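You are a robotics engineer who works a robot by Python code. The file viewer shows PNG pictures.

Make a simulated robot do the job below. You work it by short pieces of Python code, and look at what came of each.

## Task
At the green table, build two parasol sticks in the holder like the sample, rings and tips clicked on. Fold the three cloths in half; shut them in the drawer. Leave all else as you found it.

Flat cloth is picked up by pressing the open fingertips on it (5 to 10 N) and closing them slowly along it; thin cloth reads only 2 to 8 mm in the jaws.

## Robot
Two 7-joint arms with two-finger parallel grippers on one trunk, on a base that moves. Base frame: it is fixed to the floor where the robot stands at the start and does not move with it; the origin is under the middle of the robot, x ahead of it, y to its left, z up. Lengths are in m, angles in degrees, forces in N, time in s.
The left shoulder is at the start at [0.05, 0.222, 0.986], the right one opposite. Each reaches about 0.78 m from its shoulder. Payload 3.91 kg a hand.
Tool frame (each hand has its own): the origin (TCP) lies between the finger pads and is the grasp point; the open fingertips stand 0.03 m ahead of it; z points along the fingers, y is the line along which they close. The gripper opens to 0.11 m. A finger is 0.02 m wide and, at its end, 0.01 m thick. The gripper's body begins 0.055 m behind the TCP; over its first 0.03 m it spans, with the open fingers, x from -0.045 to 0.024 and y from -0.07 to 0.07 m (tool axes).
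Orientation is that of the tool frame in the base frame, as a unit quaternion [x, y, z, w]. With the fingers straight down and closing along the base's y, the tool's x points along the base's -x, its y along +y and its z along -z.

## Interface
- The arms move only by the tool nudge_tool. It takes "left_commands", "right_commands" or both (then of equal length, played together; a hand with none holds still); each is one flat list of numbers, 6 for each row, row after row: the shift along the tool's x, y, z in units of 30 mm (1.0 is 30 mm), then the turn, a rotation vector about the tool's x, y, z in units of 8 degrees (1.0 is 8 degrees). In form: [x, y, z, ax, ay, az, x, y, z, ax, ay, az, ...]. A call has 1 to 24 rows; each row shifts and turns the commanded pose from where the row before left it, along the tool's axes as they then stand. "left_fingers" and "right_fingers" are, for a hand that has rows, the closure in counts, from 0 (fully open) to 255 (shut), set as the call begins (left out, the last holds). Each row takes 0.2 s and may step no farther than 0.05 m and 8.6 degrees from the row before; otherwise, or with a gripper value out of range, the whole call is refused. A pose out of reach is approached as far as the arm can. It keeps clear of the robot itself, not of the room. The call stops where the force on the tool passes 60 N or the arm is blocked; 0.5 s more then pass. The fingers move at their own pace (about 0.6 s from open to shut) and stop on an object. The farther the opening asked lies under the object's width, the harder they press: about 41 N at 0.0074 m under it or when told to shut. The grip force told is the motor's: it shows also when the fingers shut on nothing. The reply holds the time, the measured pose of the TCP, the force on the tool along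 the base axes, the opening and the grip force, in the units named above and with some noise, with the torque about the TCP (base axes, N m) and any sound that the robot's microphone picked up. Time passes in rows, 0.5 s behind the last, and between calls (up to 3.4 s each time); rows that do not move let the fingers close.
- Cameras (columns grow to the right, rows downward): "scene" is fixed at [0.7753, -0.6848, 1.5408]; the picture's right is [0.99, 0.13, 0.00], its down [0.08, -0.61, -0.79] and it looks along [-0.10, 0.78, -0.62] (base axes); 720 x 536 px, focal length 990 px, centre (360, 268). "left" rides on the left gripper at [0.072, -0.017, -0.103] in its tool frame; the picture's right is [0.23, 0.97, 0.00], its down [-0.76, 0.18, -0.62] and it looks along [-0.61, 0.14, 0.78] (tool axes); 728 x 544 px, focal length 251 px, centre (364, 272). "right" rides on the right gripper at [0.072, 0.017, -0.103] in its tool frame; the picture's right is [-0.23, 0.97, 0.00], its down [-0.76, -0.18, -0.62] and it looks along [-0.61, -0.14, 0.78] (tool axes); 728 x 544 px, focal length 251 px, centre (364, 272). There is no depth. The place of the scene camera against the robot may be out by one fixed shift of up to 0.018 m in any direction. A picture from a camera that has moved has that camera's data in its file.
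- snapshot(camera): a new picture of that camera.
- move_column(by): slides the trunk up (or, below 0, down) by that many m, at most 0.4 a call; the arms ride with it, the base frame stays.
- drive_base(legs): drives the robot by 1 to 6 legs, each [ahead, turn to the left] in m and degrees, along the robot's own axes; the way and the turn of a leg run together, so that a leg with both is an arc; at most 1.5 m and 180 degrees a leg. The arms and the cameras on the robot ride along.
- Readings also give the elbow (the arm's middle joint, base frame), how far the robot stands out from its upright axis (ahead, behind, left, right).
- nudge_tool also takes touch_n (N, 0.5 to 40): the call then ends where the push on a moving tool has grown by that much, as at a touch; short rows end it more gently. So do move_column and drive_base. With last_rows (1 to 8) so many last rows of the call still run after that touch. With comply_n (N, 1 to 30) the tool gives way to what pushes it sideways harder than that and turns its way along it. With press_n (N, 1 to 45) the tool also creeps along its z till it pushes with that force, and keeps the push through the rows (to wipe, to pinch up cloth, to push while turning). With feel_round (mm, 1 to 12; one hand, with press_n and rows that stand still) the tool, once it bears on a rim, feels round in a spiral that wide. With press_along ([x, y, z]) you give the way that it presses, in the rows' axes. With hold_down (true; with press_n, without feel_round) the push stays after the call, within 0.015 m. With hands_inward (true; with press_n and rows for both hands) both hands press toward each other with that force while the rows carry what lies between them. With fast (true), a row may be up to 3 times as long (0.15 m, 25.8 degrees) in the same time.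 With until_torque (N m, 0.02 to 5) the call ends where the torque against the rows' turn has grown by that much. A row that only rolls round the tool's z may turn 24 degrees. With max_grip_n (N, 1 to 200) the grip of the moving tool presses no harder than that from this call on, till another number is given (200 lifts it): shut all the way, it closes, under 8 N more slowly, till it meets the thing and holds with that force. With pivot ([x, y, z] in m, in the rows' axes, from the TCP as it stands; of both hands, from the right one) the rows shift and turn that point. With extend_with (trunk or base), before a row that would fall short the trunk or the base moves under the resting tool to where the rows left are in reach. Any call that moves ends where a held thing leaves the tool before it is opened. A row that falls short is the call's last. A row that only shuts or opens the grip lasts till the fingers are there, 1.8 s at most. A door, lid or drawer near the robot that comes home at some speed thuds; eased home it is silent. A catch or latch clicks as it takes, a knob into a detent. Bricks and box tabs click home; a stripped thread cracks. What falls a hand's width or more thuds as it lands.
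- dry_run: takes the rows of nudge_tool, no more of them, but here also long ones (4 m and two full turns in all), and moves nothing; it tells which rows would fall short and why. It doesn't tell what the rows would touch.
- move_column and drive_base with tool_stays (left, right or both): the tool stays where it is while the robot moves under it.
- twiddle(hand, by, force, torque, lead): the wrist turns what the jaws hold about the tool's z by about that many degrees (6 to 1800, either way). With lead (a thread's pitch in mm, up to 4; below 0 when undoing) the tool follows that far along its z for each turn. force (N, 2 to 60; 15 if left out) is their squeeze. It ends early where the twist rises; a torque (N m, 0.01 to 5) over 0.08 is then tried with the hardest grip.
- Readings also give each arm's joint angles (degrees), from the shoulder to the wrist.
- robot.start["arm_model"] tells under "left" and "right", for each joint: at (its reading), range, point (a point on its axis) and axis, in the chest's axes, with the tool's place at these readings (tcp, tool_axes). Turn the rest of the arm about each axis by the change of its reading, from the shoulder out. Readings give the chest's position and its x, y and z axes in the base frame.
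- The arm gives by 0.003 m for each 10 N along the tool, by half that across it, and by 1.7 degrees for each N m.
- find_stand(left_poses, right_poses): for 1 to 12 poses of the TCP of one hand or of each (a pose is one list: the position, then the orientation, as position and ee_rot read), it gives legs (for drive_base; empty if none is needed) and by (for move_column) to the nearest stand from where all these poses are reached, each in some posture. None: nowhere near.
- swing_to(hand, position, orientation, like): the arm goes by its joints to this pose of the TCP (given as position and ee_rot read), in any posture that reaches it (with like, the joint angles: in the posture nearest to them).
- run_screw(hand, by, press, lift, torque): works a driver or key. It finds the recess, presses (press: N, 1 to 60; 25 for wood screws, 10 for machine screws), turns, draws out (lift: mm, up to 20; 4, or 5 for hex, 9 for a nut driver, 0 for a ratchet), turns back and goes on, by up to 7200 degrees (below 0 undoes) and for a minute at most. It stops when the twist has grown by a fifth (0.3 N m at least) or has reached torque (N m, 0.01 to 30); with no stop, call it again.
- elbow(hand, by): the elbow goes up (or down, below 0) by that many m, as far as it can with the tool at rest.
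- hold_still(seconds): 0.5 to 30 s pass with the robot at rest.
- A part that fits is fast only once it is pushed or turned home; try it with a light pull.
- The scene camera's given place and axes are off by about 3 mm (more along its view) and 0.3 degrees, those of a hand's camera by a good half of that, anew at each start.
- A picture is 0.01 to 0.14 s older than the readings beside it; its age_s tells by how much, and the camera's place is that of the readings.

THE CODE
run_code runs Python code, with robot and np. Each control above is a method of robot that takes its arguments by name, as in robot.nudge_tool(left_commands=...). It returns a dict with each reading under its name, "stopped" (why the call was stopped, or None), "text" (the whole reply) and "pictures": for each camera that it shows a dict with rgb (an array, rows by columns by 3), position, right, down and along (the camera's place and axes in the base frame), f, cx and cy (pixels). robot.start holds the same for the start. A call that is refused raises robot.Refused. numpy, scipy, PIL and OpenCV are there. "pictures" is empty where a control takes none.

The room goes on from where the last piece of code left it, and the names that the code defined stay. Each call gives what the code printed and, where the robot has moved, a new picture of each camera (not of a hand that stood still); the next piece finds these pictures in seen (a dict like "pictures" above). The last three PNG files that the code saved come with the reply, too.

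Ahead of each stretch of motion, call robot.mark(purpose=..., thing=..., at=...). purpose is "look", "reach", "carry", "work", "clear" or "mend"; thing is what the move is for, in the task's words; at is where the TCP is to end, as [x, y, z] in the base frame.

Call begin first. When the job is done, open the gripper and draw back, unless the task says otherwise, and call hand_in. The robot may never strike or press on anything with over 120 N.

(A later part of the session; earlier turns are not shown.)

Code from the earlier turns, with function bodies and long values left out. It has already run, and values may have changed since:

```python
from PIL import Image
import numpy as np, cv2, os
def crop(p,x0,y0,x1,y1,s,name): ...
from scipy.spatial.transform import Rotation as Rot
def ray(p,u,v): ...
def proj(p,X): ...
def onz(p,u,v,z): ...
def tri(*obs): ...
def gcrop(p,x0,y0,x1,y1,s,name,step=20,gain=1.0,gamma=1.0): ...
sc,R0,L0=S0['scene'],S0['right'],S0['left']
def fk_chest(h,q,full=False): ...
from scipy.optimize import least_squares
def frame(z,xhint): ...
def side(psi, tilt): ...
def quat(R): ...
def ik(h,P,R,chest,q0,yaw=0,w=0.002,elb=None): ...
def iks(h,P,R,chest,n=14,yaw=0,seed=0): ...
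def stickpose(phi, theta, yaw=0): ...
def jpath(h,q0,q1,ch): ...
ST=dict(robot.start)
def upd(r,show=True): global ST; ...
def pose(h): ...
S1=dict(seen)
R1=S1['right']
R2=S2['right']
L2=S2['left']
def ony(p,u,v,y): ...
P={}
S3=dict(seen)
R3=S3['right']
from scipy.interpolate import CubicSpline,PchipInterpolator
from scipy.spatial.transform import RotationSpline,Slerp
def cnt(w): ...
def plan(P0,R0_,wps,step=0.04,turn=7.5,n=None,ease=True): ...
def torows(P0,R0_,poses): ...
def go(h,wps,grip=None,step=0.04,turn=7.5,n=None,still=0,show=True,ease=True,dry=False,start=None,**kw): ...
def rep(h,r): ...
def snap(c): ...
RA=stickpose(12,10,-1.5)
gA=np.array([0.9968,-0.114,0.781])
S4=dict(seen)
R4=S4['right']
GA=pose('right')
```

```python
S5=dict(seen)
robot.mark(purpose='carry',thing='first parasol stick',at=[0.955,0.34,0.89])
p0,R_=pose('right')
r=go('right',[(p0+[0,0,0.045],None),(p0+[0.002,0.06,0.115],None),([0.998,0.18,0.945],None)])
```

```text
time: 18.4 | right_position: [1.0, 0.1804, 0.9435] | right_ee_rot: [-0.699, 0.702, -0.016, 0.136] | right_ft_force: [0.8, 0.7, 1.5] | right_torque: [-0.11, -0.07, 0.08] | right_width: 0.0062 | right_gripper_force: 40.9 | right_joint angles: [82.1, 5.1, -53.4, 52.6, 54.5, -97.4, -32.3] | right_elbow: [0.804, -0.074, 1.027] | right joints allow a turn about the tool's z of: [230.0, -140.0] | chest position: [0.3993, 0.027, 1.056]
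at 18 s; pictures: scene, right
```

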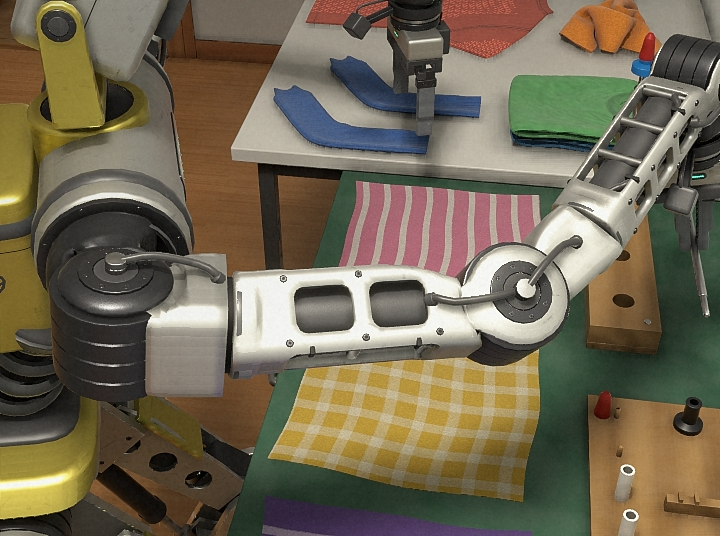

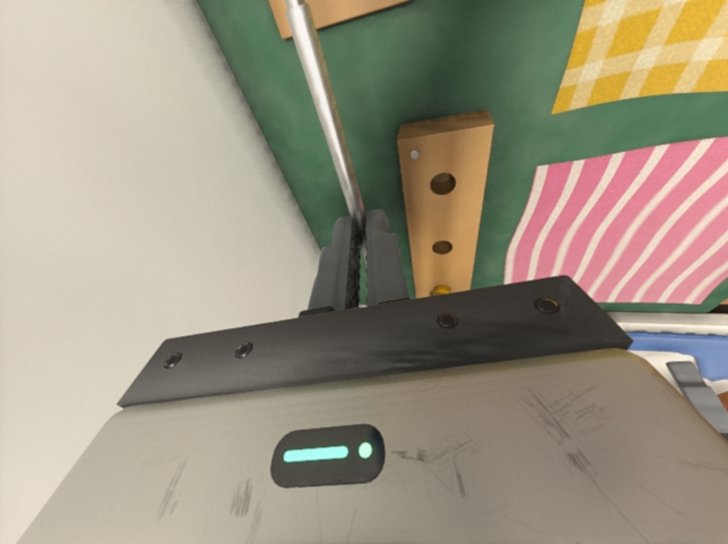

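```python
def avg(c,n=4):
    ps=[snap(c) for i in range(n)]
    p=dict(ps[-1]);p['rgb']=np.mean([q['rgb'].astype(float) for q in ps],0).round().astype(np.uint8)
    for k in('position','right','down','along'):p[k]=np.mean([q[k] for q in ps],0)
    p['sd']=np.std([q['position'] for q in ps],0)
    return p
R6=avg('right');S6s=avg('scene');print(R6['position'],R6['sd'],R6['along'])
gcrop(R6,385,95,585,305,5,'a.png',step=10)
gcrop(sc,515,180,675,360,6,'b.png',step=10)
gcrop(sc,575,380,720,536,7,'c.png',step=10)
```

```text
[0.9627 0.0922 1.0269] [0. 0. 0.] [ 0.2973  0.7249 -0.6214]
at 18 s; pictures: a.png, b.png, c.png
```

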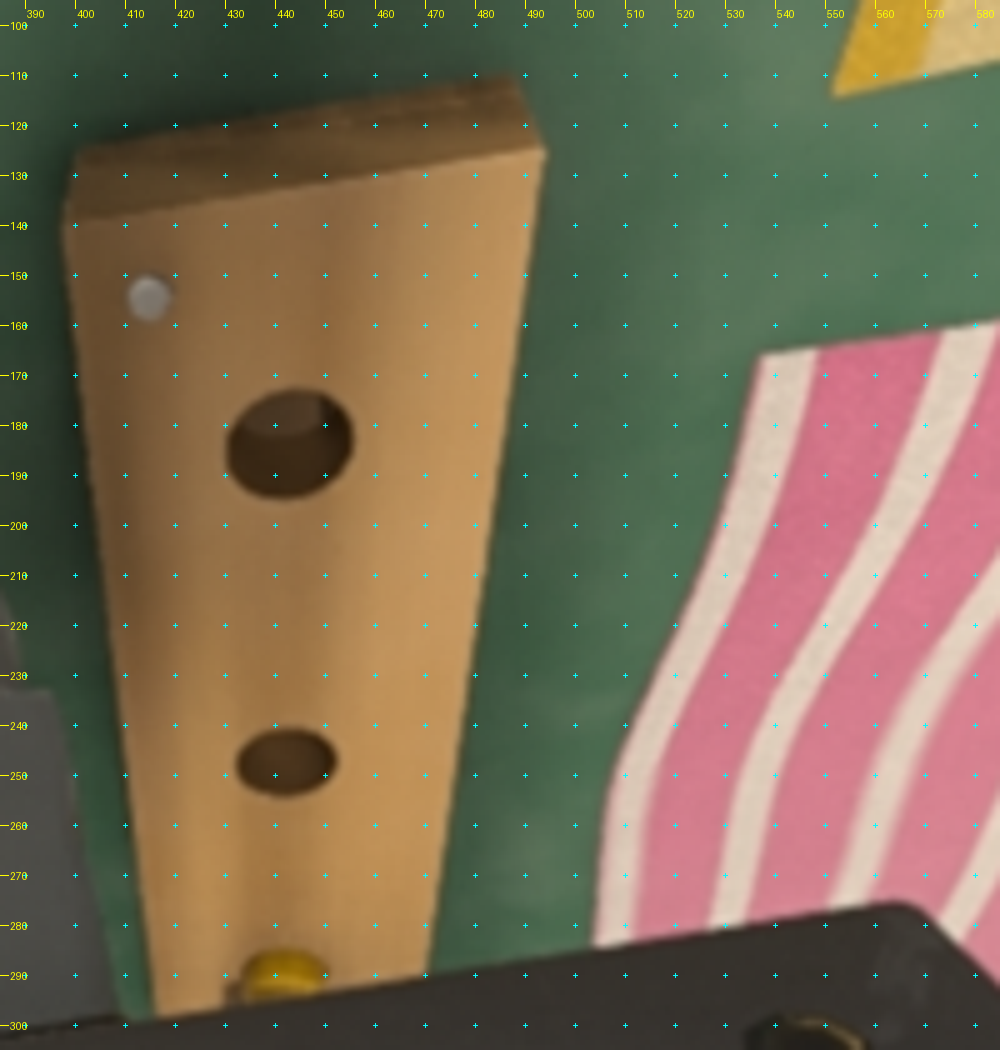

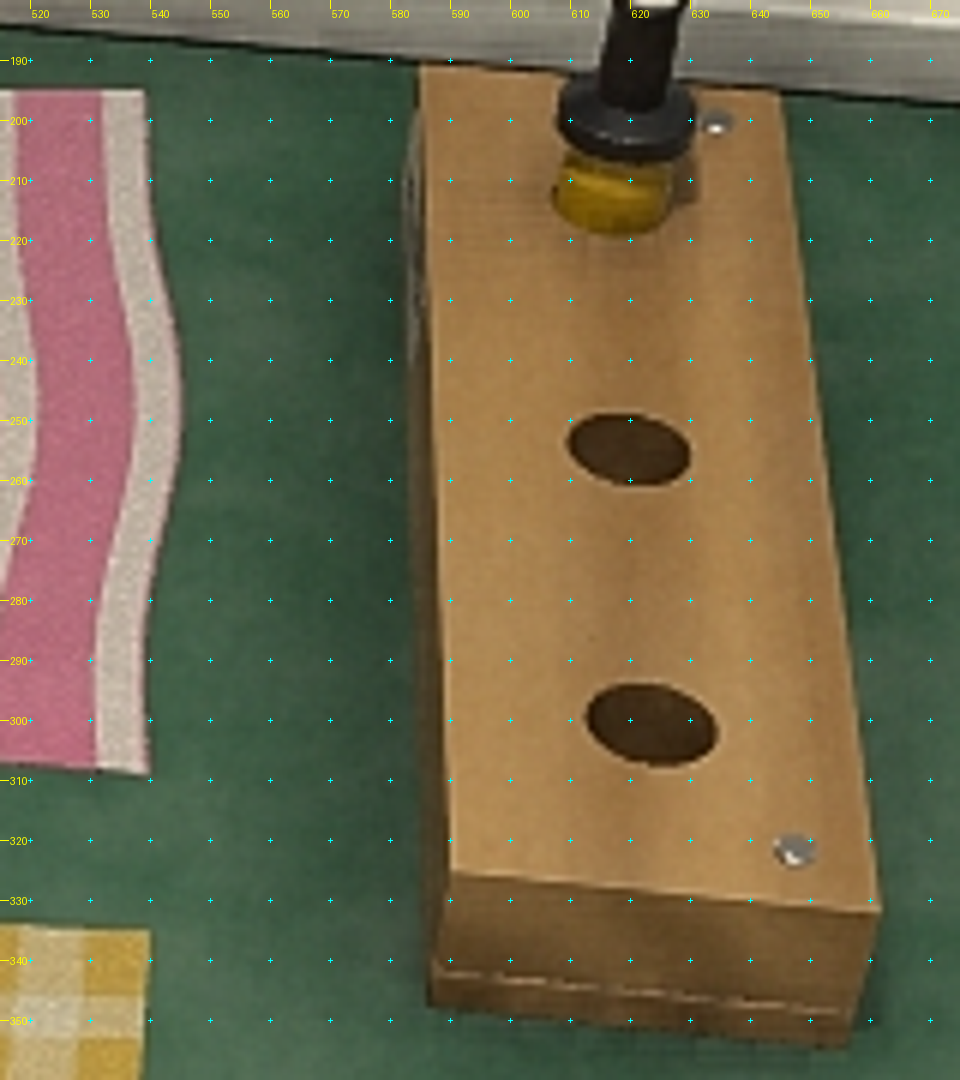

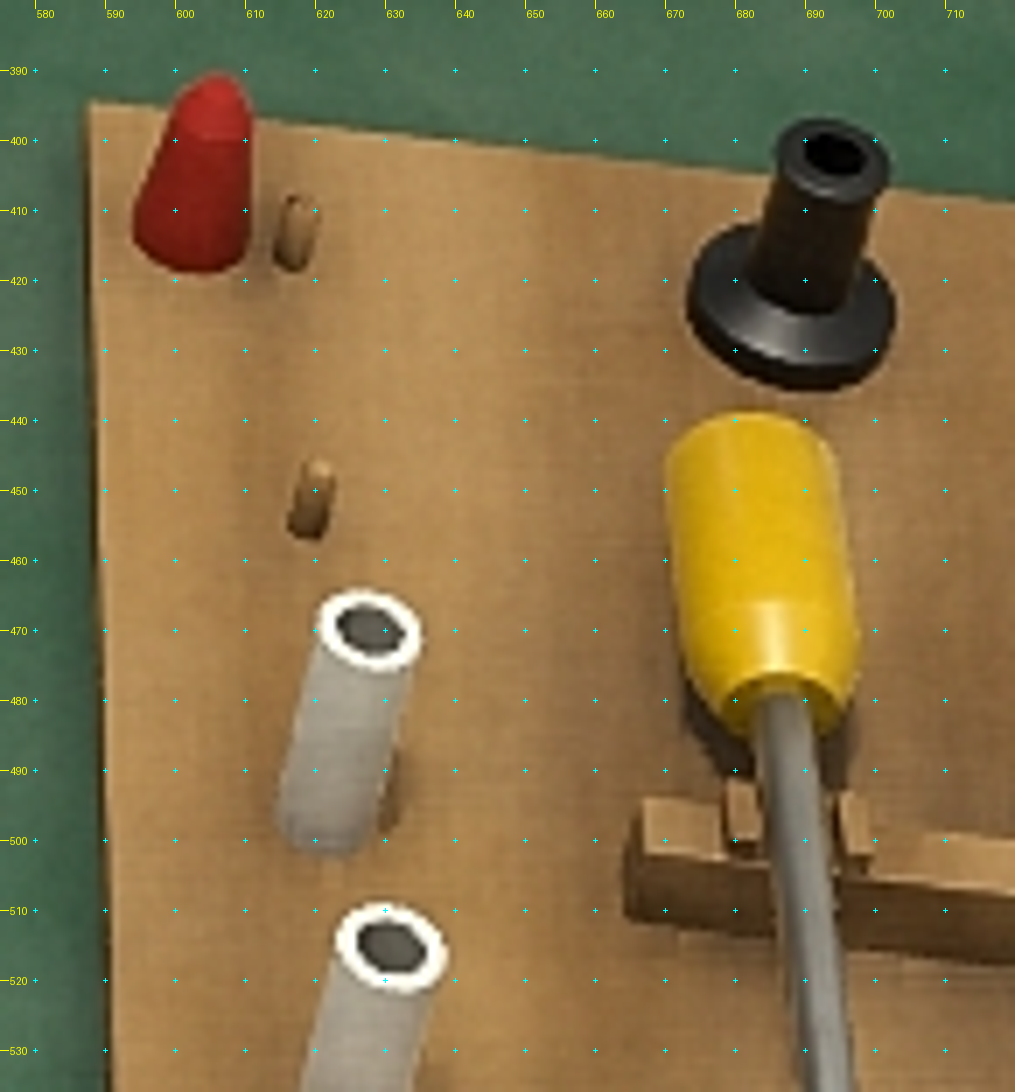

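```python
V={'sc':('scene',sc),'R0':('right',R0),'R1':('right',R1),'R2':('right',R2),'R3':('right',R3),'R4':('right',R4),'R5':('right',S5['right']),'R6':('right',R6),
   'L0':('left',L0),'L1':('left',S1['left']),'L2':('left',L2),'L3':('left',S3['left'])}
OBS={}
def ob(n,s=0.5,**kw):
    for k,uv in kw.items():OBS.setdefault(n,{})[k]=(uv[0],uv[1],uv[2] if len(uv)>2 else s)
ob('h1',0.3,sc=(623.6,300.7),R6=(442.9,183.8),R1=(350,297,.6))
ob('h2',0.3,sc=(619.8,254.9),R6=(442.3,247.5))
ob('screw',sc=(647.3,321.7),R6=(414.7,154.5),R1=(338.5,285.5,1))
ob('hc1',sc=(590,325),R6=(494.3,124.5),R1=(358.5,289.5,.8))
ob('hc2',sc=(661.8,332),R6=(397,139.7),R1=(332.3,279.7,.8))
ob('hc1b',0.8,sc=(586,347.5),R6=(487.8,109.8),R1=(365.7,280))
ob('yFL',sc=(540,335.3),R6=(551.3,114.5),R1=(385.3,290.5,1))
ob('pFR',sc=(539.8,309.2),R6=(536.7,165.7),L3=(23,180,1.5))
ob('pFL',sc=(539,195),R0=(718,368,1),L3=(276,288,1.5))
ob('pNR',sc=(328.3,289),R0=(618,279.5,.8),L2=(234,18,1.5),L1=(252,285,1.5))
ob('pNL',sc=(356.3,181),L2=(550,121,1.5),L1=(433,315,1.5),L3=(408,76,1.5))
ob('yFR',sc=(523.3,501.3),R1=(369.7,198),R2=(555,224,1),L0=(28,401,1.5))
ob('sl1',0.3,sc=(627.8,470),R1=(312.8,213),R2=(454.7,240.5),R4=(445.2,285.5,.7))
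ob('sl2',0.3,sc=(630.9,515.3),R1=(301,185),R2=(457.5,203,.6),R4=(446.2,239.3))
ob('run1',0.4,sc=(694,402.3),R1=(308.5,245),R2=(409.2,275.5))
ob('bc',sc=(587.5,394.5),R1=(356.5,256.8,1),R2=(477.5,289,1))
ob('Aneck',0.6,sc=(687,481),R1=(298,207),R2=(417.2,229),R4=(382,277.5))
ob('Aend',R1=(236.3,71),R2=(406.3,21),R3=(410.2,25.6))
ob('Bend',R1=(214.3,75),R2=(352,32.5),R3=(356,36.3))
ob('Bneck',R1=(280,203),R2=(383.5,221))
ob('ring1',0.4,R1=(273,78.7),R2=(484.7,31),R3=(488.7,36))
ob('resttop',R2=(431.5,77.5),R4=(363.5,50.5),R3=(435,81.5))
ob('tip2',0.7,R1=(279.5,130.5),R2=(454.5,122),R3=(457.5,125.5),R4=(423,119,1.2))
def corr(p,c):
    M=np.column_stack([p['right'],p['down'],p['along']]);M=Rot.from_matrix(M).as_matrix()
    M2=M@Rot.from_rotvec(c[3:]).as_matrix();q=dict(p);q['position']=p['position']+M@c[:3]
    q['right'],q['down'],q['along']=M2.T;return q
CAL={k:np.zeros(6) for k in('scene','right','left')}
def cal(c,p):return corr(p,CAL[c])
def ba(verbose=True,extra=None):
    global PT
    names=[n for n in OBS if len(OBS[n])>1];vs=[v for v in V if V[v][0]!='scene']
    X0=[tri(*[(cal(*V[v]),o[0],o[1]) for v,o in OBS[n].items()])[0] for n in names]
    x0=np.r_[CAL['scene'],CAL['right'],CAL['left'],np.zeros(6*len(vs)),np.ravel(X0)]
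    sg=np.r_[[.011]*3,[np.radians(.3)]*3,([.0017]*3+[np.radians(.18)]*3)*2,([.0005]*3+[np.radians(.06)]*3)*len(vs)]
    def f(x,show=False):
        C={'scene':x[:6],'right':x[6:12],'left':x[12:18]}
        cams={v:corr(V[v][1],C[V[v][0]]+(x[18+6*vs.index(v):24+6*vs.index(v)] if v in vs else 0)) for v in V}
        X=x[len(sg):].reshape(-1,3);r=[x[:len(sg)]/sg]
        for n,Xi in zip(names,X):
            e={v:proj(cams[v],Xi)-o[:2] for v,o in OBS[n].items()}
            r+=[e[v]/OBS[n][v][2] for v in e]
            if show:print(n,Xi.round(4),{v:tuple(float(t) for t in e[v].round(1)) for v in e})
        if extra:r.append(extra(C,dict(zip(names,X))))
        return np.concatenate(r)
    s=least_squares(f,x0,x_scale=np.r_[sg,np.full(3*len(names),.001)],loss='soft_l1',f_scale=2)
    x=s.x;CAL.update(scene=x[:6],right=x[6:12],left=x[12:18]);PT=dict(zip(names,x[len(sg):].reshape(-1,3)))
    cov=np.linalg.inv(s.jac.T@s.jac);sd=np.sqrt(np.diag(cov))
    if verbose:f(x,True)
    for i,k in enumerate(('scene','right','left')):print(k,(CAL[k][:3]*1000).round(1),np.degrees(CAL[k][3:]).round(2),'sd',(sd[6*i:6*i+3]*1000).round(1))
    return dict(zip(names,sd[len(sg):].reshape(-1,3)))
sd=ba();print(sd['h1'],sd['h2'])
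```

```text
h1 [0.9595 0.2396 0.7876] {'sc': (-0.1, -0.0), 'R6': (-0.0, 0.0), 'R1': (-0.3, -0.4)}
h2 [0.9619 0.3302 0.7872] {'sc': (-0.0, -0.0), 'R6': (-0.0, -0.0)}
screw [0.984  0.2054 0.7871] {'sc': (0.3, 0.0), 'R6': (0.2, 0.0), 'R1': (0.1, -0.2)}
hc1 [0.918  0.1916 0.7868] {'sc': (-0.2, -0.0), 'R6': (-0.1, -0.0), 'R1': (-0.3, 0.4)}
hc2 [0.9984 0.189  0.7874] {'sc': (0.2, 0.0), 'R6': (0.2, 0.0), 'R1': (-0.1, -0.0)}
hc1b [0.9185 0.1919 0.7521] {'sc': (0.0, -0.3), 'R6': (-0.0, -0.0), 'R1': (0.1, -0.5)}
yFL [0.8656 0.2063 0.7521] {'sc': (-0.0, -0.1), 'R6': (-0.0, -0.0), 'R1': (0.2, -0.7)}
pFR [0.8663 0.2545 0.7518] {'sc': (0.2, -0.0), 'R6': (0.1, -0.0), 'L3': (0.4, -0.7)}
pFL [0.8676 0.5066 0.752 ] {'sc': (-0.0, -0.1), 'R0': (-0.3, -0.3), 'L3': (-0.1, 0.5)}
pNR [0.6036 0.2606 0.7513] {'sc': (-0.0, 0.1), 'R0': (0.1, 0.3), 'L2': (-0.0, 0.1), 'L1': (0.2, -0.8)}
pNL [0.6054 0.5102 0.7518] {'sc': (-0.1, -0.0), 'L2': (-0.4, -0.7), 'L1': (0.7, 0.4), 'L3': (-0.4, 0.6)}
yFR [ 0.8466 -0.0436  0.7523] {'sc': (0.2, 0.0), 'R1': (0.0, 0.4), 'R2': (1.0, -0.8), 'L0': (0.1, 0.1)}
sl1 [ 0.941  -0.0315  0.7993] {'sc': (-0.1, -0.1), 'R1': (-0.0, -0.1), 'R2': (-0.0, 0.0), 'R4': (-0.1, -0.1)}
sl2 [ 0.9396 -0.0853  0.799 ] {'sc': (0.0, -0.1), 'R1': (-0.0, -0.1), 'R2': (0.2, 0.1), 'R4': (-0.0, -0.0)}
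run1 [1.0184 0.0764 0.7911] {'sc': (-0.0, 0.3), 'R1': (-0.0, 0.8), 'R2': (-0.0, -0.0)}
bc [0.9153 0.108  0.7577] {'sc': (-0.1, 0.3), 'R1': (0.6, 0.0), 'R2': (-1.3, 2.2)}
Aneck [ 1.0007 -0.0225  0.7815] {'sc': (-0.1, 0.0), 'R1': (0.4, -0.2), 'R2': (-0.3, -0.5), 'R4': (0.0, 0.4)}
Aend [ 0.9936 -0.235   0.7805] {'R1': (-0.1, -0.2), 'R2': (-0.0, 0.1), 'R3': (0.1, 0.1)}
Bend [ 1.0477 -0.2368  0.781 ] {'R1': (-0.1, -0.3), 'R2': (0.1, -0.1), 'R3': (-0.0, 0.3)}
Bneck [ 1.0566 -0.023   0.7807] {'R1': (0.0, -0.3), 'R2': (-0.0, 0.2)}
ring1 [ 0.9335 -0.2187  0.7762] {'R1': (0.0, 0.3), 'R2': (0.1, 0.0), 'R3': (-0.1, -0.2)}
resttop [ 0.9773 -0.1937  0.7719] {'R2': (-0.0, 0.0), 'R4': (0.1, 0.1), 'R3': (-0.1, -0.2)}
tip2 [ 0.9501 -0.1619  0.7872] {'R1': (0.1, 0.5), 'R2': (-0.2, -0.1), 'R3': (0.1, -0.1), 'R4': (0.1, -0.1)}
scene [-5.   4.7  1.2] [ 0.04 -0.21  0.04] sd [3.4 3.6 3.4]
right [ 0.3  0.9 -0.2] [-0.05 -0.12  0.05] sd [1.2 1.1 1.2]
left [-0.  -0.7  1.1] [-0.    0.07 -0.01] sd [1.2 1.2 1.3]
[0.001  0.0016 0.0016] [0.0011 0.0028 0.0025]
at 18 s; pictures: none, as the robot has not moved
```

```python
scc=cal('scene',sc)
print('handle end',onz(scc,682,438.7,0.7815+0.0105),onz(cal('right',R2),418.3,256.8,0.7815+0.009))
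print('sample',[ony(scc,u,v,0.4205).round(4) for u,v in[(650.5,32),(646.5,60),(644.5,70),(628.5,152),(624,179),(619.5,202),(617,212)]])
def totool(G,X):return G[1].T@(np.array(X)-G[0])
a=totool(GA,PT['Aneck']);b=totool(GA,PT['Aend']);print(a,b,np.linalg.norm(a-b))
G6=pose('right')
from PIL import ImageDraw
def overlay(p,pts,box,s,name,lines=(),gamma=.85):
    gcrop(p,*box,s,name,step=10,gamma=gamma);im=Image.open(name);d=ImageDraw.Draw(im)
    for X in pts:
        u,v=(proj(p,X)-box[:2])*s;d.ellipse([u-1.5,v-1.5,u+1.5,v+1.5],fill=(255,0,255))
    im.save(name)
a[1]=0;b[1]=0
pts=[G6[0]+G6[1]@(a+(b-a)*t+[0,dy,0]) for t in np.linspace(0.4,1,25) for dy in(-.004,.004)]
overlay(cal('right',R6),pts,(270,0,420,240),4.5,'a.png')
ax=(b-a)/np.linalg.norm(b-a);print(ax,np.degrees(np.arctan2(ax[2],ax[0])))
def upright(ax,psi): # tool orientation that stands the tool-frame axis ax (in the x-z plane) upright
    return side(psi,-np.degrees(np.arctan2(ax[2],ax[0])))
hb=a-ax*0.046
RH=upright(ax,25);print(RH@ax)
H2=PT['h2'].copy();H1=PT['h1'].copy()
tgt=H2+[0,0,0.015]-RH@hb;print(tgt)
Rm=Slerp([0,1],Rot.from_matrix([G6[1],RH]))(0.6).as_matrix()
wps=[([0.965,0.27,0.955],Rm),(tgt+[0,0,0.02],RH),(tgt,RH)]
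for p_,R_ in plan(*G6,wps):print(p_.round(3),(p_+R_@hb).round(3),(p_+R_@b).round(3))
go('right',wps,dry=True)
```

```text
handle end [0.9996 0.0228 0.792 ] [0.9976 0.0246 0.7905]
sample [array([0.9634, 0.4205, 1.044 ]), array([0.9649, 0.4205, 1.0086]), array([0.9648, 0.4205, 0.9957]), array([0.9644, 0.4205, 0.8822]), array([0.9652, 0.4205, 0.8419]), array([0.9651, 0.4205, 0.8062]), array([0.9644, 0.4205, 0.7903])]
[-0.0897 -0.0013  0.0389] [0.1196 0.001  0.0019] 0.21256778895030082
[ 0.9847  0.     -0.1743] -10.039255875038128
[0. 0. 1.]
[0.9413 0.3206 0.9433]
[0.998 0.186 0.944] [1.001 0.326 0.917] [1.006 0.067 0.926]
[0.995 0.195 0.945] [0.989 0.333 0.909] [1.013 0.077 0.936]
[0.992 0.204 0.946] [0.978 0.338 0.901] [1.02  0.087 0.946]
[0.988 0.213 0.947] [0.968 0.343 0.892] [1.025 0.099 0.957]
[0.985 0.221 0.948] [0.96  0.346 0.883] [1.029 0.112 0.969]
[0.982 0.23  0.949] [0.952 0.348 0.874] [1.033 0.126 0.98 ]
[0.978 0.238 0.951] [0.946 0.349 0.866] [1.034 0.141 0.992]
[0.975 0.246 0.952] [0.941 0.349 0.858] [1.035 0.157 1.004]
[0.972 0.255 0.953] [0.938 0.348 0.85 ] [1.034 0.174 1.015]
[0.968 0.263 0.954] [0.936 0.346 0.843] [1.031 0.191 1.026]
[0.965 0.27  0.955] [0.935 0.344 0.836] [1.027 0.209 1.036]
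[0.961 0.279 0.956] [0.935 0.343 0.831] [1.021 0.227 1.046]
[0.957 0.289 0.958] [0.936 0.342 0.827] [1.013 0.248 1.055]
[0.952 0.298 0.959] [0.938 0.342 0.824] [1.004 0.268 1.063]
[0.948 0.307 0.961] [0.941 0.341 0.822] [0.993 0.287 1.07 ]
[0.944 0.314 0.962] [0.946 0.339 0.822] [0.983 0.305 1.075]
[0.942 0.319 0.963] [0.953 0.336 0.822] [0.972 0.32  1.079]
[0.941 0.321 0.961] [0.962 0.33  0.82 ] [0.962 0.33  1.078]
[0.941 0.321 0.943] [0.962 0.33  0.802] [0.962 0.33  1.061]
19 rows every row is in reach
at 18 s; pictures: scene, a.png
```

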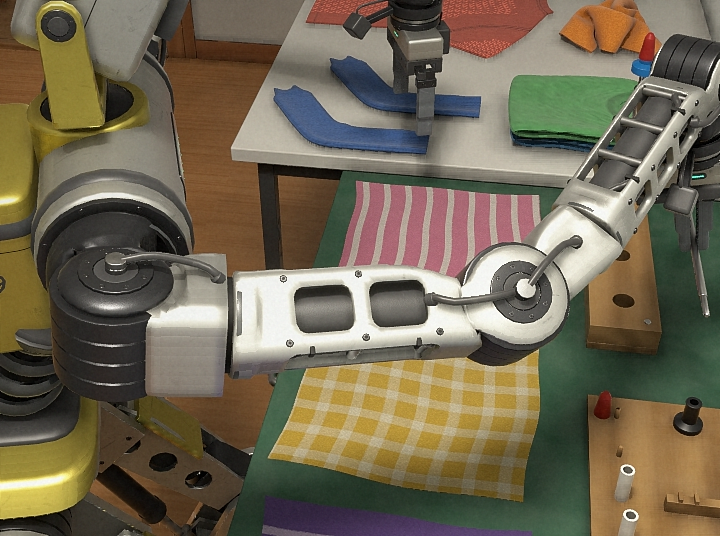

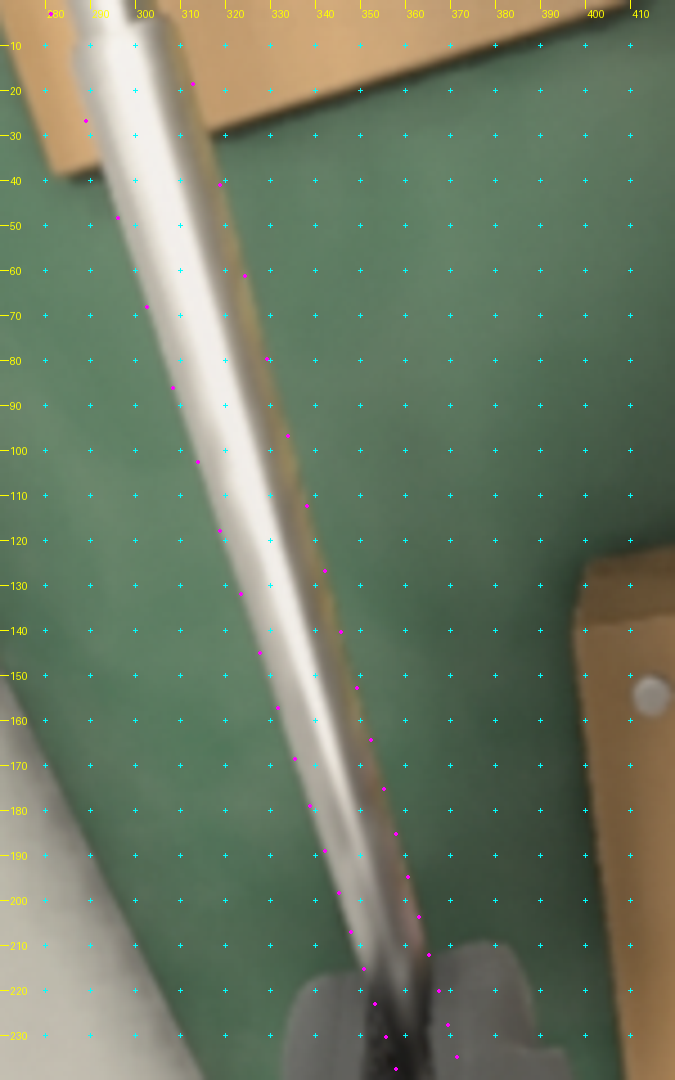

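```python
r=go('right',wps)
G7=pose('right');S7=avg('scene');R7=avg('right')
def circ(C,r,n=24,R=np.eye(3)):
    t=np.linspace(0,2*np.pi,n,endpoint=False);return [np.array(C)+R@[r*np.cos(a),r*np.sin(a),0] for a in t]
hbw=G7[0]+G7[1]@hb;print(hbw,G7[1]@ax)
overlay(cal('scene',S7),circ(hbw,.012)+circ(G7[0]+G7[1]@a,.004,10)+circ(G7[0]+G7[1]@b,.003,10),(580,170,680,280),9,'a.png')
```

```text
time: 22.6 | right_position: [0.9418, 0.3209, 0.9435] | right_ee_rot: [0.748, 0.164, 0.628, -0.139] | right_ft_force: [0.2, 2.1, 2.8] | right_torque: [-0.1, 0.1, -0.53] | right_width: 0.0062 | right_gripper_force: 40.8 | right_joint angles: [91.5, -2.4, -107.7, 76.6, 10.7, -71.0, -75.3] | right_elbow: [0.79, -0.034, 1.058] | right joints allow a turn about the tool's z of: [250.0, -130.0] | chest position: [0.3995, 0.0271, 1.0567]
[0.9625 0.3308 0.8024] [-0.0007 -0.0025  1.    ]
at 23 s; pictures: scene, right, a.png
```

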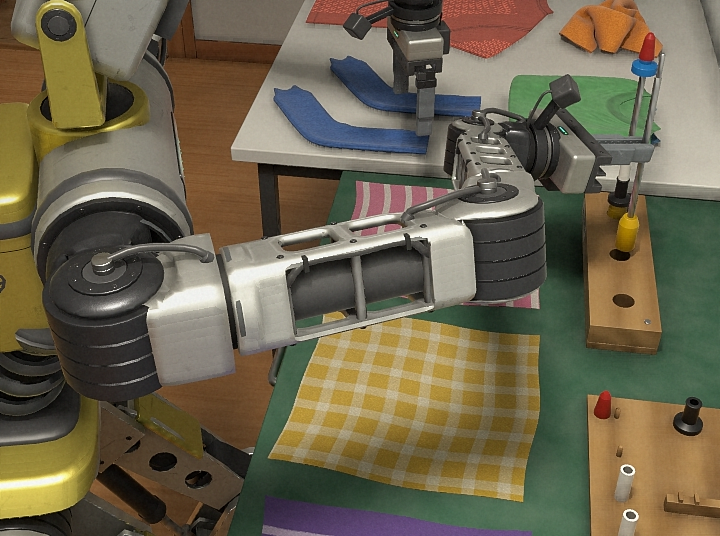

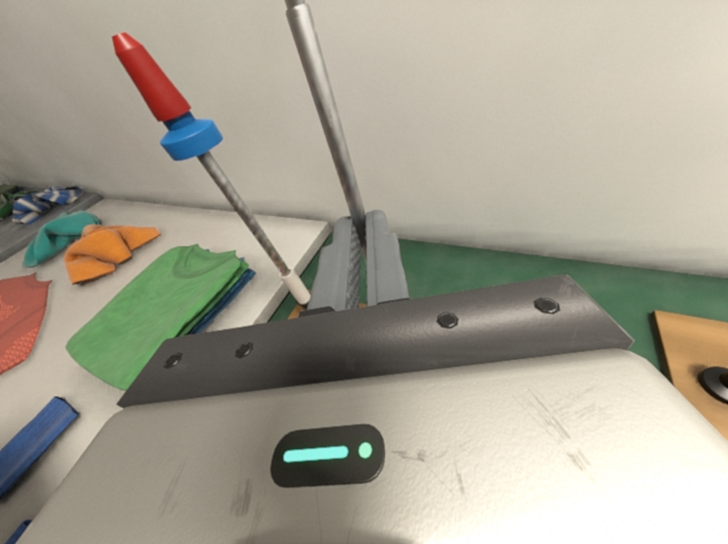

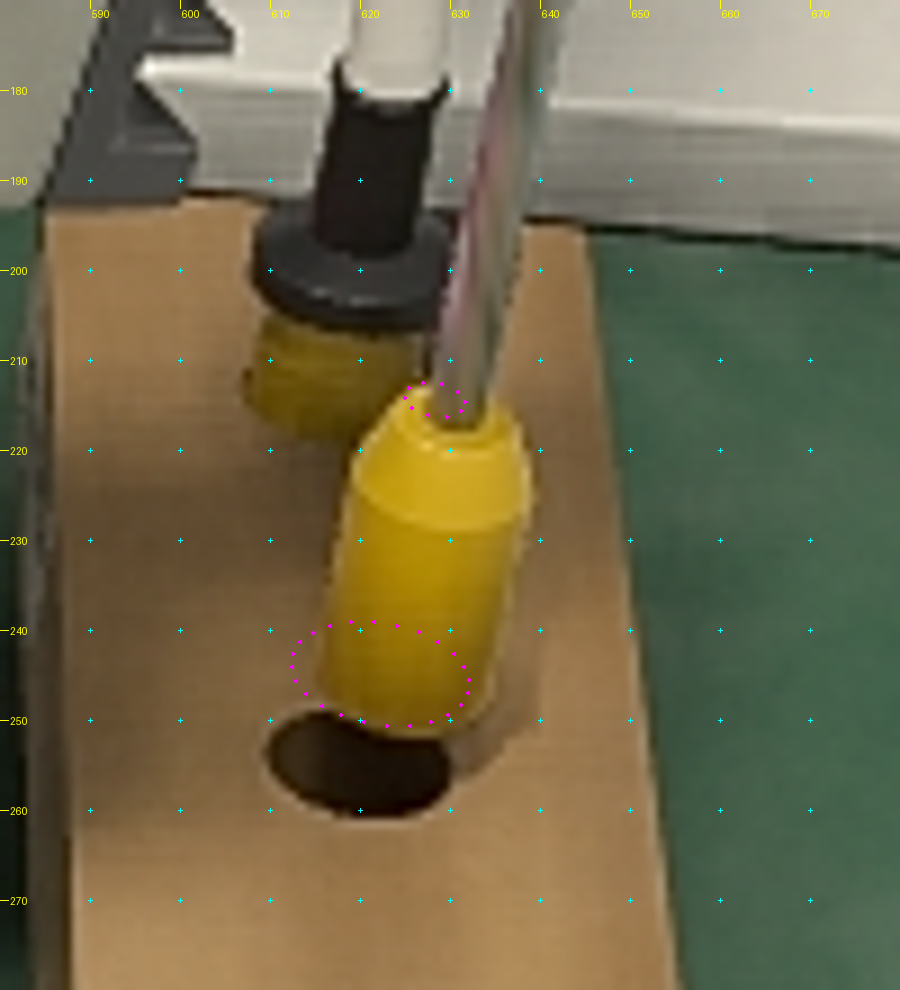

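```python
W=lambda G,x:G[0]+G[1]@np.array(x)
w=ST['right_width']/2
pts=[W(G7,a+(b-a)*t) for t in np.linspace(0,1,22)]+[W(G7,[sx*.01,sy*y,0.03]) for sx in(-1,1) for sy in(-1,1) for y in(w,w+.01)]
overlay(cal('scene',S7),pts,(600,40,690,190),8,'a.png')
pts=[W(G7,a+(b-a)*t+[0,dy,0]) for t in np.linspace(0.4,1,25) for dy in(-.004,.004)]
overlay(cal('right',R7),pts,(270,0,420,240),4.5,'b.png')
gcrop(R7,100,20,240,180,6,'c.png',step=10)
```

```text
at 23 s; pictures: a.png, b.png, c.png
```

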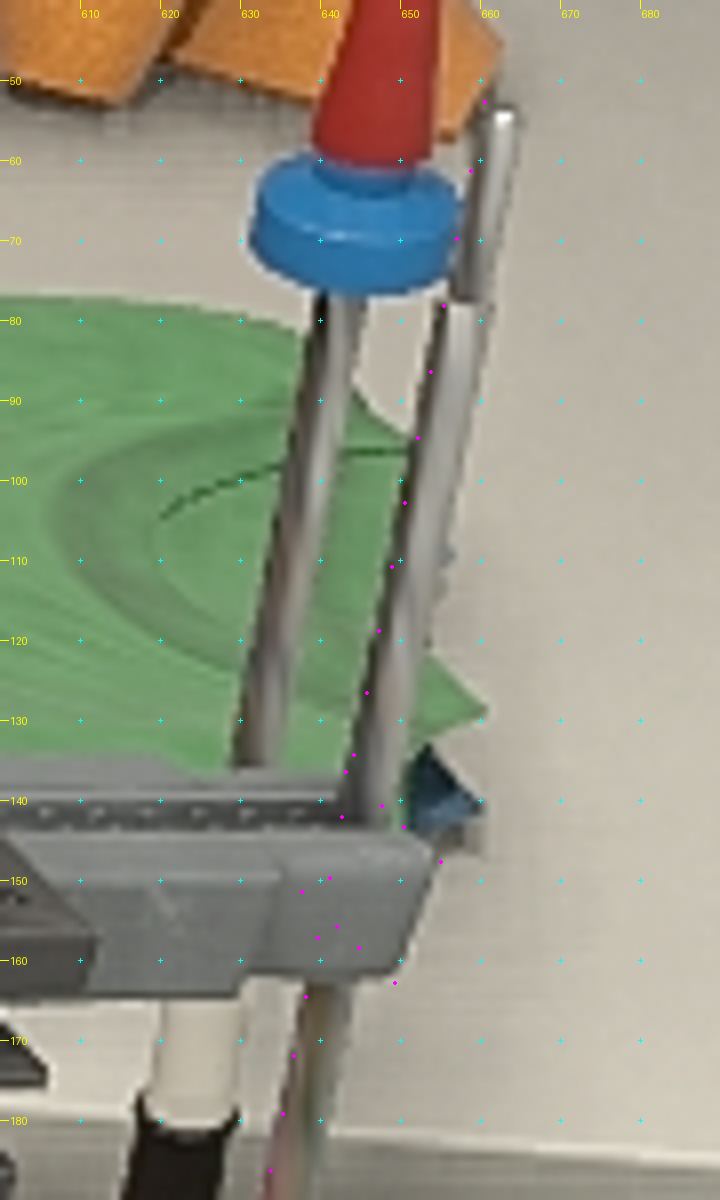

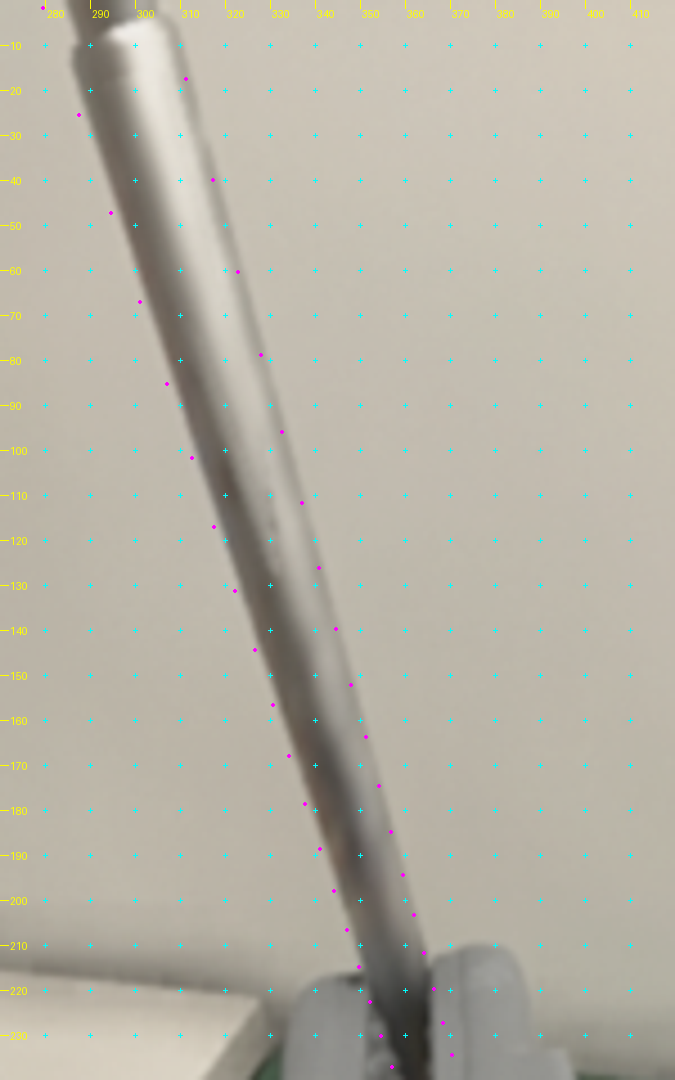

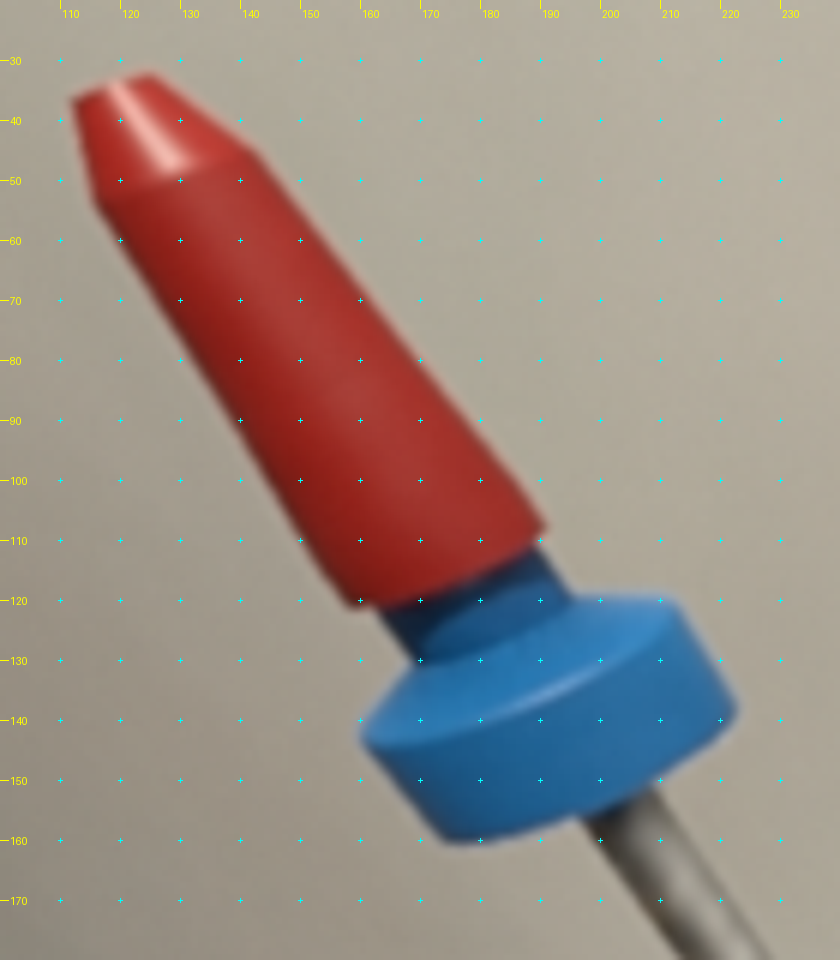

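```python
V['R7']=('right',R7)
ob('step7',sc=(657.4,77.8),R7=(297.3,7.5,1.5))
ob('stip',sc=(650.9,34.0,.7),R7=(118.5,34.6,1))
ob('sring',sc=(644.3,69.0,.7),R7=(191.5,139.5,1.5))
for n in('Aend','Bend','Aneck','Bneck'):OBS.pop(n)
ex=lambda C,X:np.r_[totool(G7,X['step7'])[1]/.0004,[(X[n][2]-X['hc1'][2])/.0003 for n in('h1','h2','hc2')],[(X[n][2]-X['yFL'][2])/.0007 for n in('pFR','pFL','pNR','pNL','yFR')]]
sd=ba(False,ex)
for n in('h1','h2','step7','stip','sring','yFL','bc'):print(n,PT[n],sd[n])
scc=cal('scene',S7)
def onplane(p,u,v,P0,nrm):
    o,d=ray(p,u,v);return o+d*((P0-o)@nrm)/(d@nrm)
for n,uv in dict(top=(662.4,53.6),step=(657.4,77.8),neck=(630.9,216),shoulder=(628.9,223.3),bottom=(624.6,246.3)).items():
    X=onplane(scc,*uv,G7[0],G7[1][:,1]);print(n,X,totool(G7,X))
```

```text
scene [-5.3  4.4  1.5] [ 0.05 -0.21 -0.  ] sd [2.8 3.  3.2]
right [0.4 1.3 0.4] [-0.06 -0.06  0.04] sd [0.7 0.9 1.1]
left [-0.1 -0.7  1. ] [ 0.01  0.11 -0.02] sd [1.2 1.2 1.2]
h1 [0.9593 0.2407 0.7873] [0.0007 0.0012 0.0013]
h2 [0.9616 0.331  0.7872] [0.0008 0.0015 0.0013]
step7 [0.964  0.3309 1.0313] [0.001  0.0007 0.0009]
stip [0.964  0.4229 1.0411] [0.0011 0.0019 0.001 ]
sring [0.9639 0.4229 0.997 ] [0.0014 0.0031 0.0014]
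yFL [0.8654 0.2071 0.7521] [0.0008 0.0009 0.0011]
bc [0.9152 0.109  0.7574] [0.0012 0.0038 0.0037]
top [0.964  0.3309 1.0603] [ 0.1192 -0.      0.0038]
step [0.9639 0.3309 1.0315] [0.0908 0.     0.0087]
neck [0.9657 0.3322 0.846 ] [-0.0915  0.      0.0429]
shoulder [0.965  0.3319 0.8353] [-0.1021  0.      0.044 ]
bottom [0.9655 0.3322 0.8001] [-0.1367 -0.      0.0506]
at 23 s; pictures: none, as the robot has not moved
```

```python
H2=PT['h2'].copy();H1=PT['h1'].copy()
p0,R_=pose('right');d=np.array([H2[0]-0.9655,H2[1]-0.3322,0])
r=go('right',[(p0+d+[0,0,-0.006],None),(p0+d+[0,0,-0.044],None)],step=0.005,touch_n=6,ease=False)
print(pose('right')[0]-p0)
```

```text
time: 25.3 | right_position: [0.9378, 0.3197, 0.9048] | right_ee_rot: [0.748, 0.163, 0.628, -0.139] | right_ft_force: [0.4, 3.0, 4.4] | right_torque: [-0.22, 0.07, -0.41] | right_width: 0.0062 | right_gripper_force: 41.1 | right_joint angles: [87.1, -3.4, -109.9, 74.8, 6.5, -71.2, -72.1] | right_elbow: [0.787, -0.03, 1.035] | right joints allow a turn about the tool's z of: [260.0, -130.0] | chest position: [0.3993, 0.0269, 1.0566] | stopped in row 10 (right hand): the force on the tool changed by as much as was asked; the commanded pose now lies on the row's line, as far along as the tool got
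STOPPED stopped in row 10 (right hand): the force on the tool changed by as much as was asked; the commanded pose now lies on the row's line, as far along as the tool got
[-0.004  -0.0012 -0.0387]
at 25 s; pictures: scene, right
```

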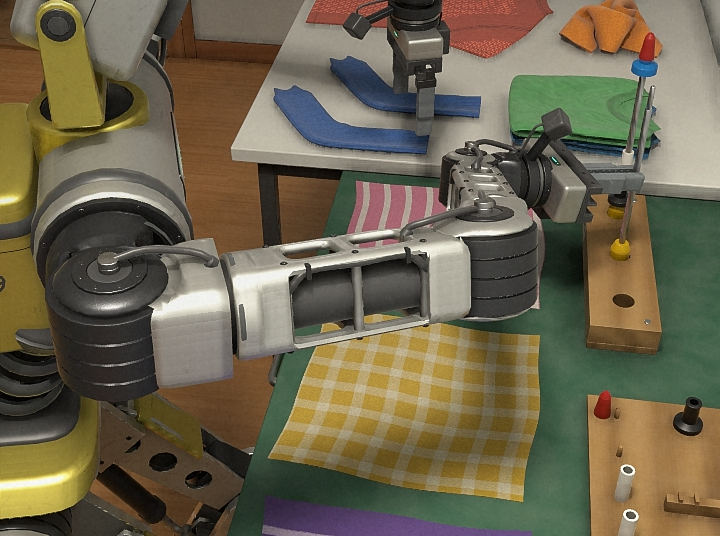

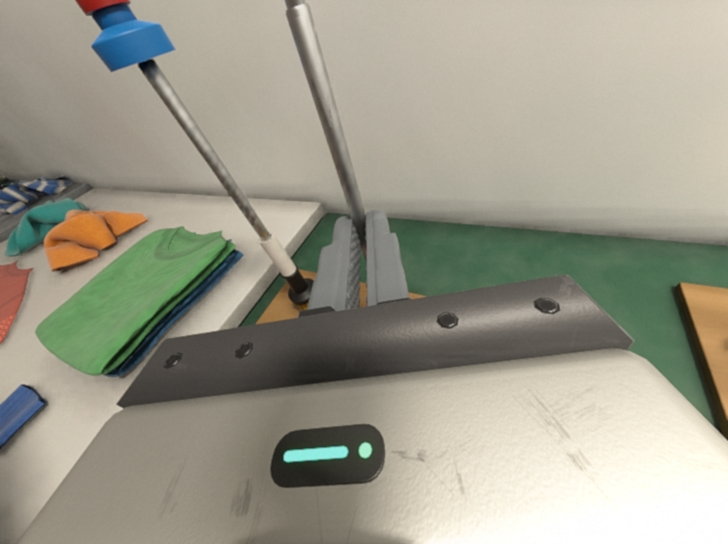

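```python
R8=avg('right',2);G8=pose('right')
robot.mark(purpose='clear',thing='first parasol stick',at=[0.89,0.30,0.91])
p0,R_=pose('right');hd=np.array([np.cos(np.radians(25)),np.sin(np.radians(25)),0])
r=go('right',[(p0,None)],grip=cnt(0.038),n=1,show=False)
RP=side(5,40);gR=np.array([1.0184,0.0764,0.784])
robot.mark(purpose='reach',thing='black runner',at=list(gR-RP[:,2]*0.022))
hov=gR-RP[:,2]*0.05+[0,0,0.03]
r=go('right',[(p0-hd*0.035,None),([0.915,0.22,0.905],side(17,22)),(hov,RP)])
R9=avg('right',3);S9=avg('scene',3)
c9=cal('right',R9)
overlay(c9,circ(PT['run1'],.0075)+circ([*PT['run1'][:2],.762],.016),(300,130,440,290),6,'a.png')
gcrop(S9,600,70,690,270,5,'b.png',step=10)
```

```text
time: 28.4 | right_position: [0.9801, 0.0724, 0.8463] | right_ee_rot: [0.905, 0.04, 0.424, -0.016] | right_ft_force: [2.2, 2.3, 4.4] | right_torque: [-0.22, 0.6, -0.7] | right_width: 0.0382 | right_gripper_force: 0.1 | right_joint angles: [88.1, 33.7, -104.6, 103.0, 32.9, -77.1, -81.6] | right_elbow: [0.815, -0.217, 1.044] | right joints allow a turn about the tool's z of: [330.0, -120.0] | chest position: [0.3993, 0.0269, 1.0574]
at 28 s; pictures: scene, right, a.png, b.png
```

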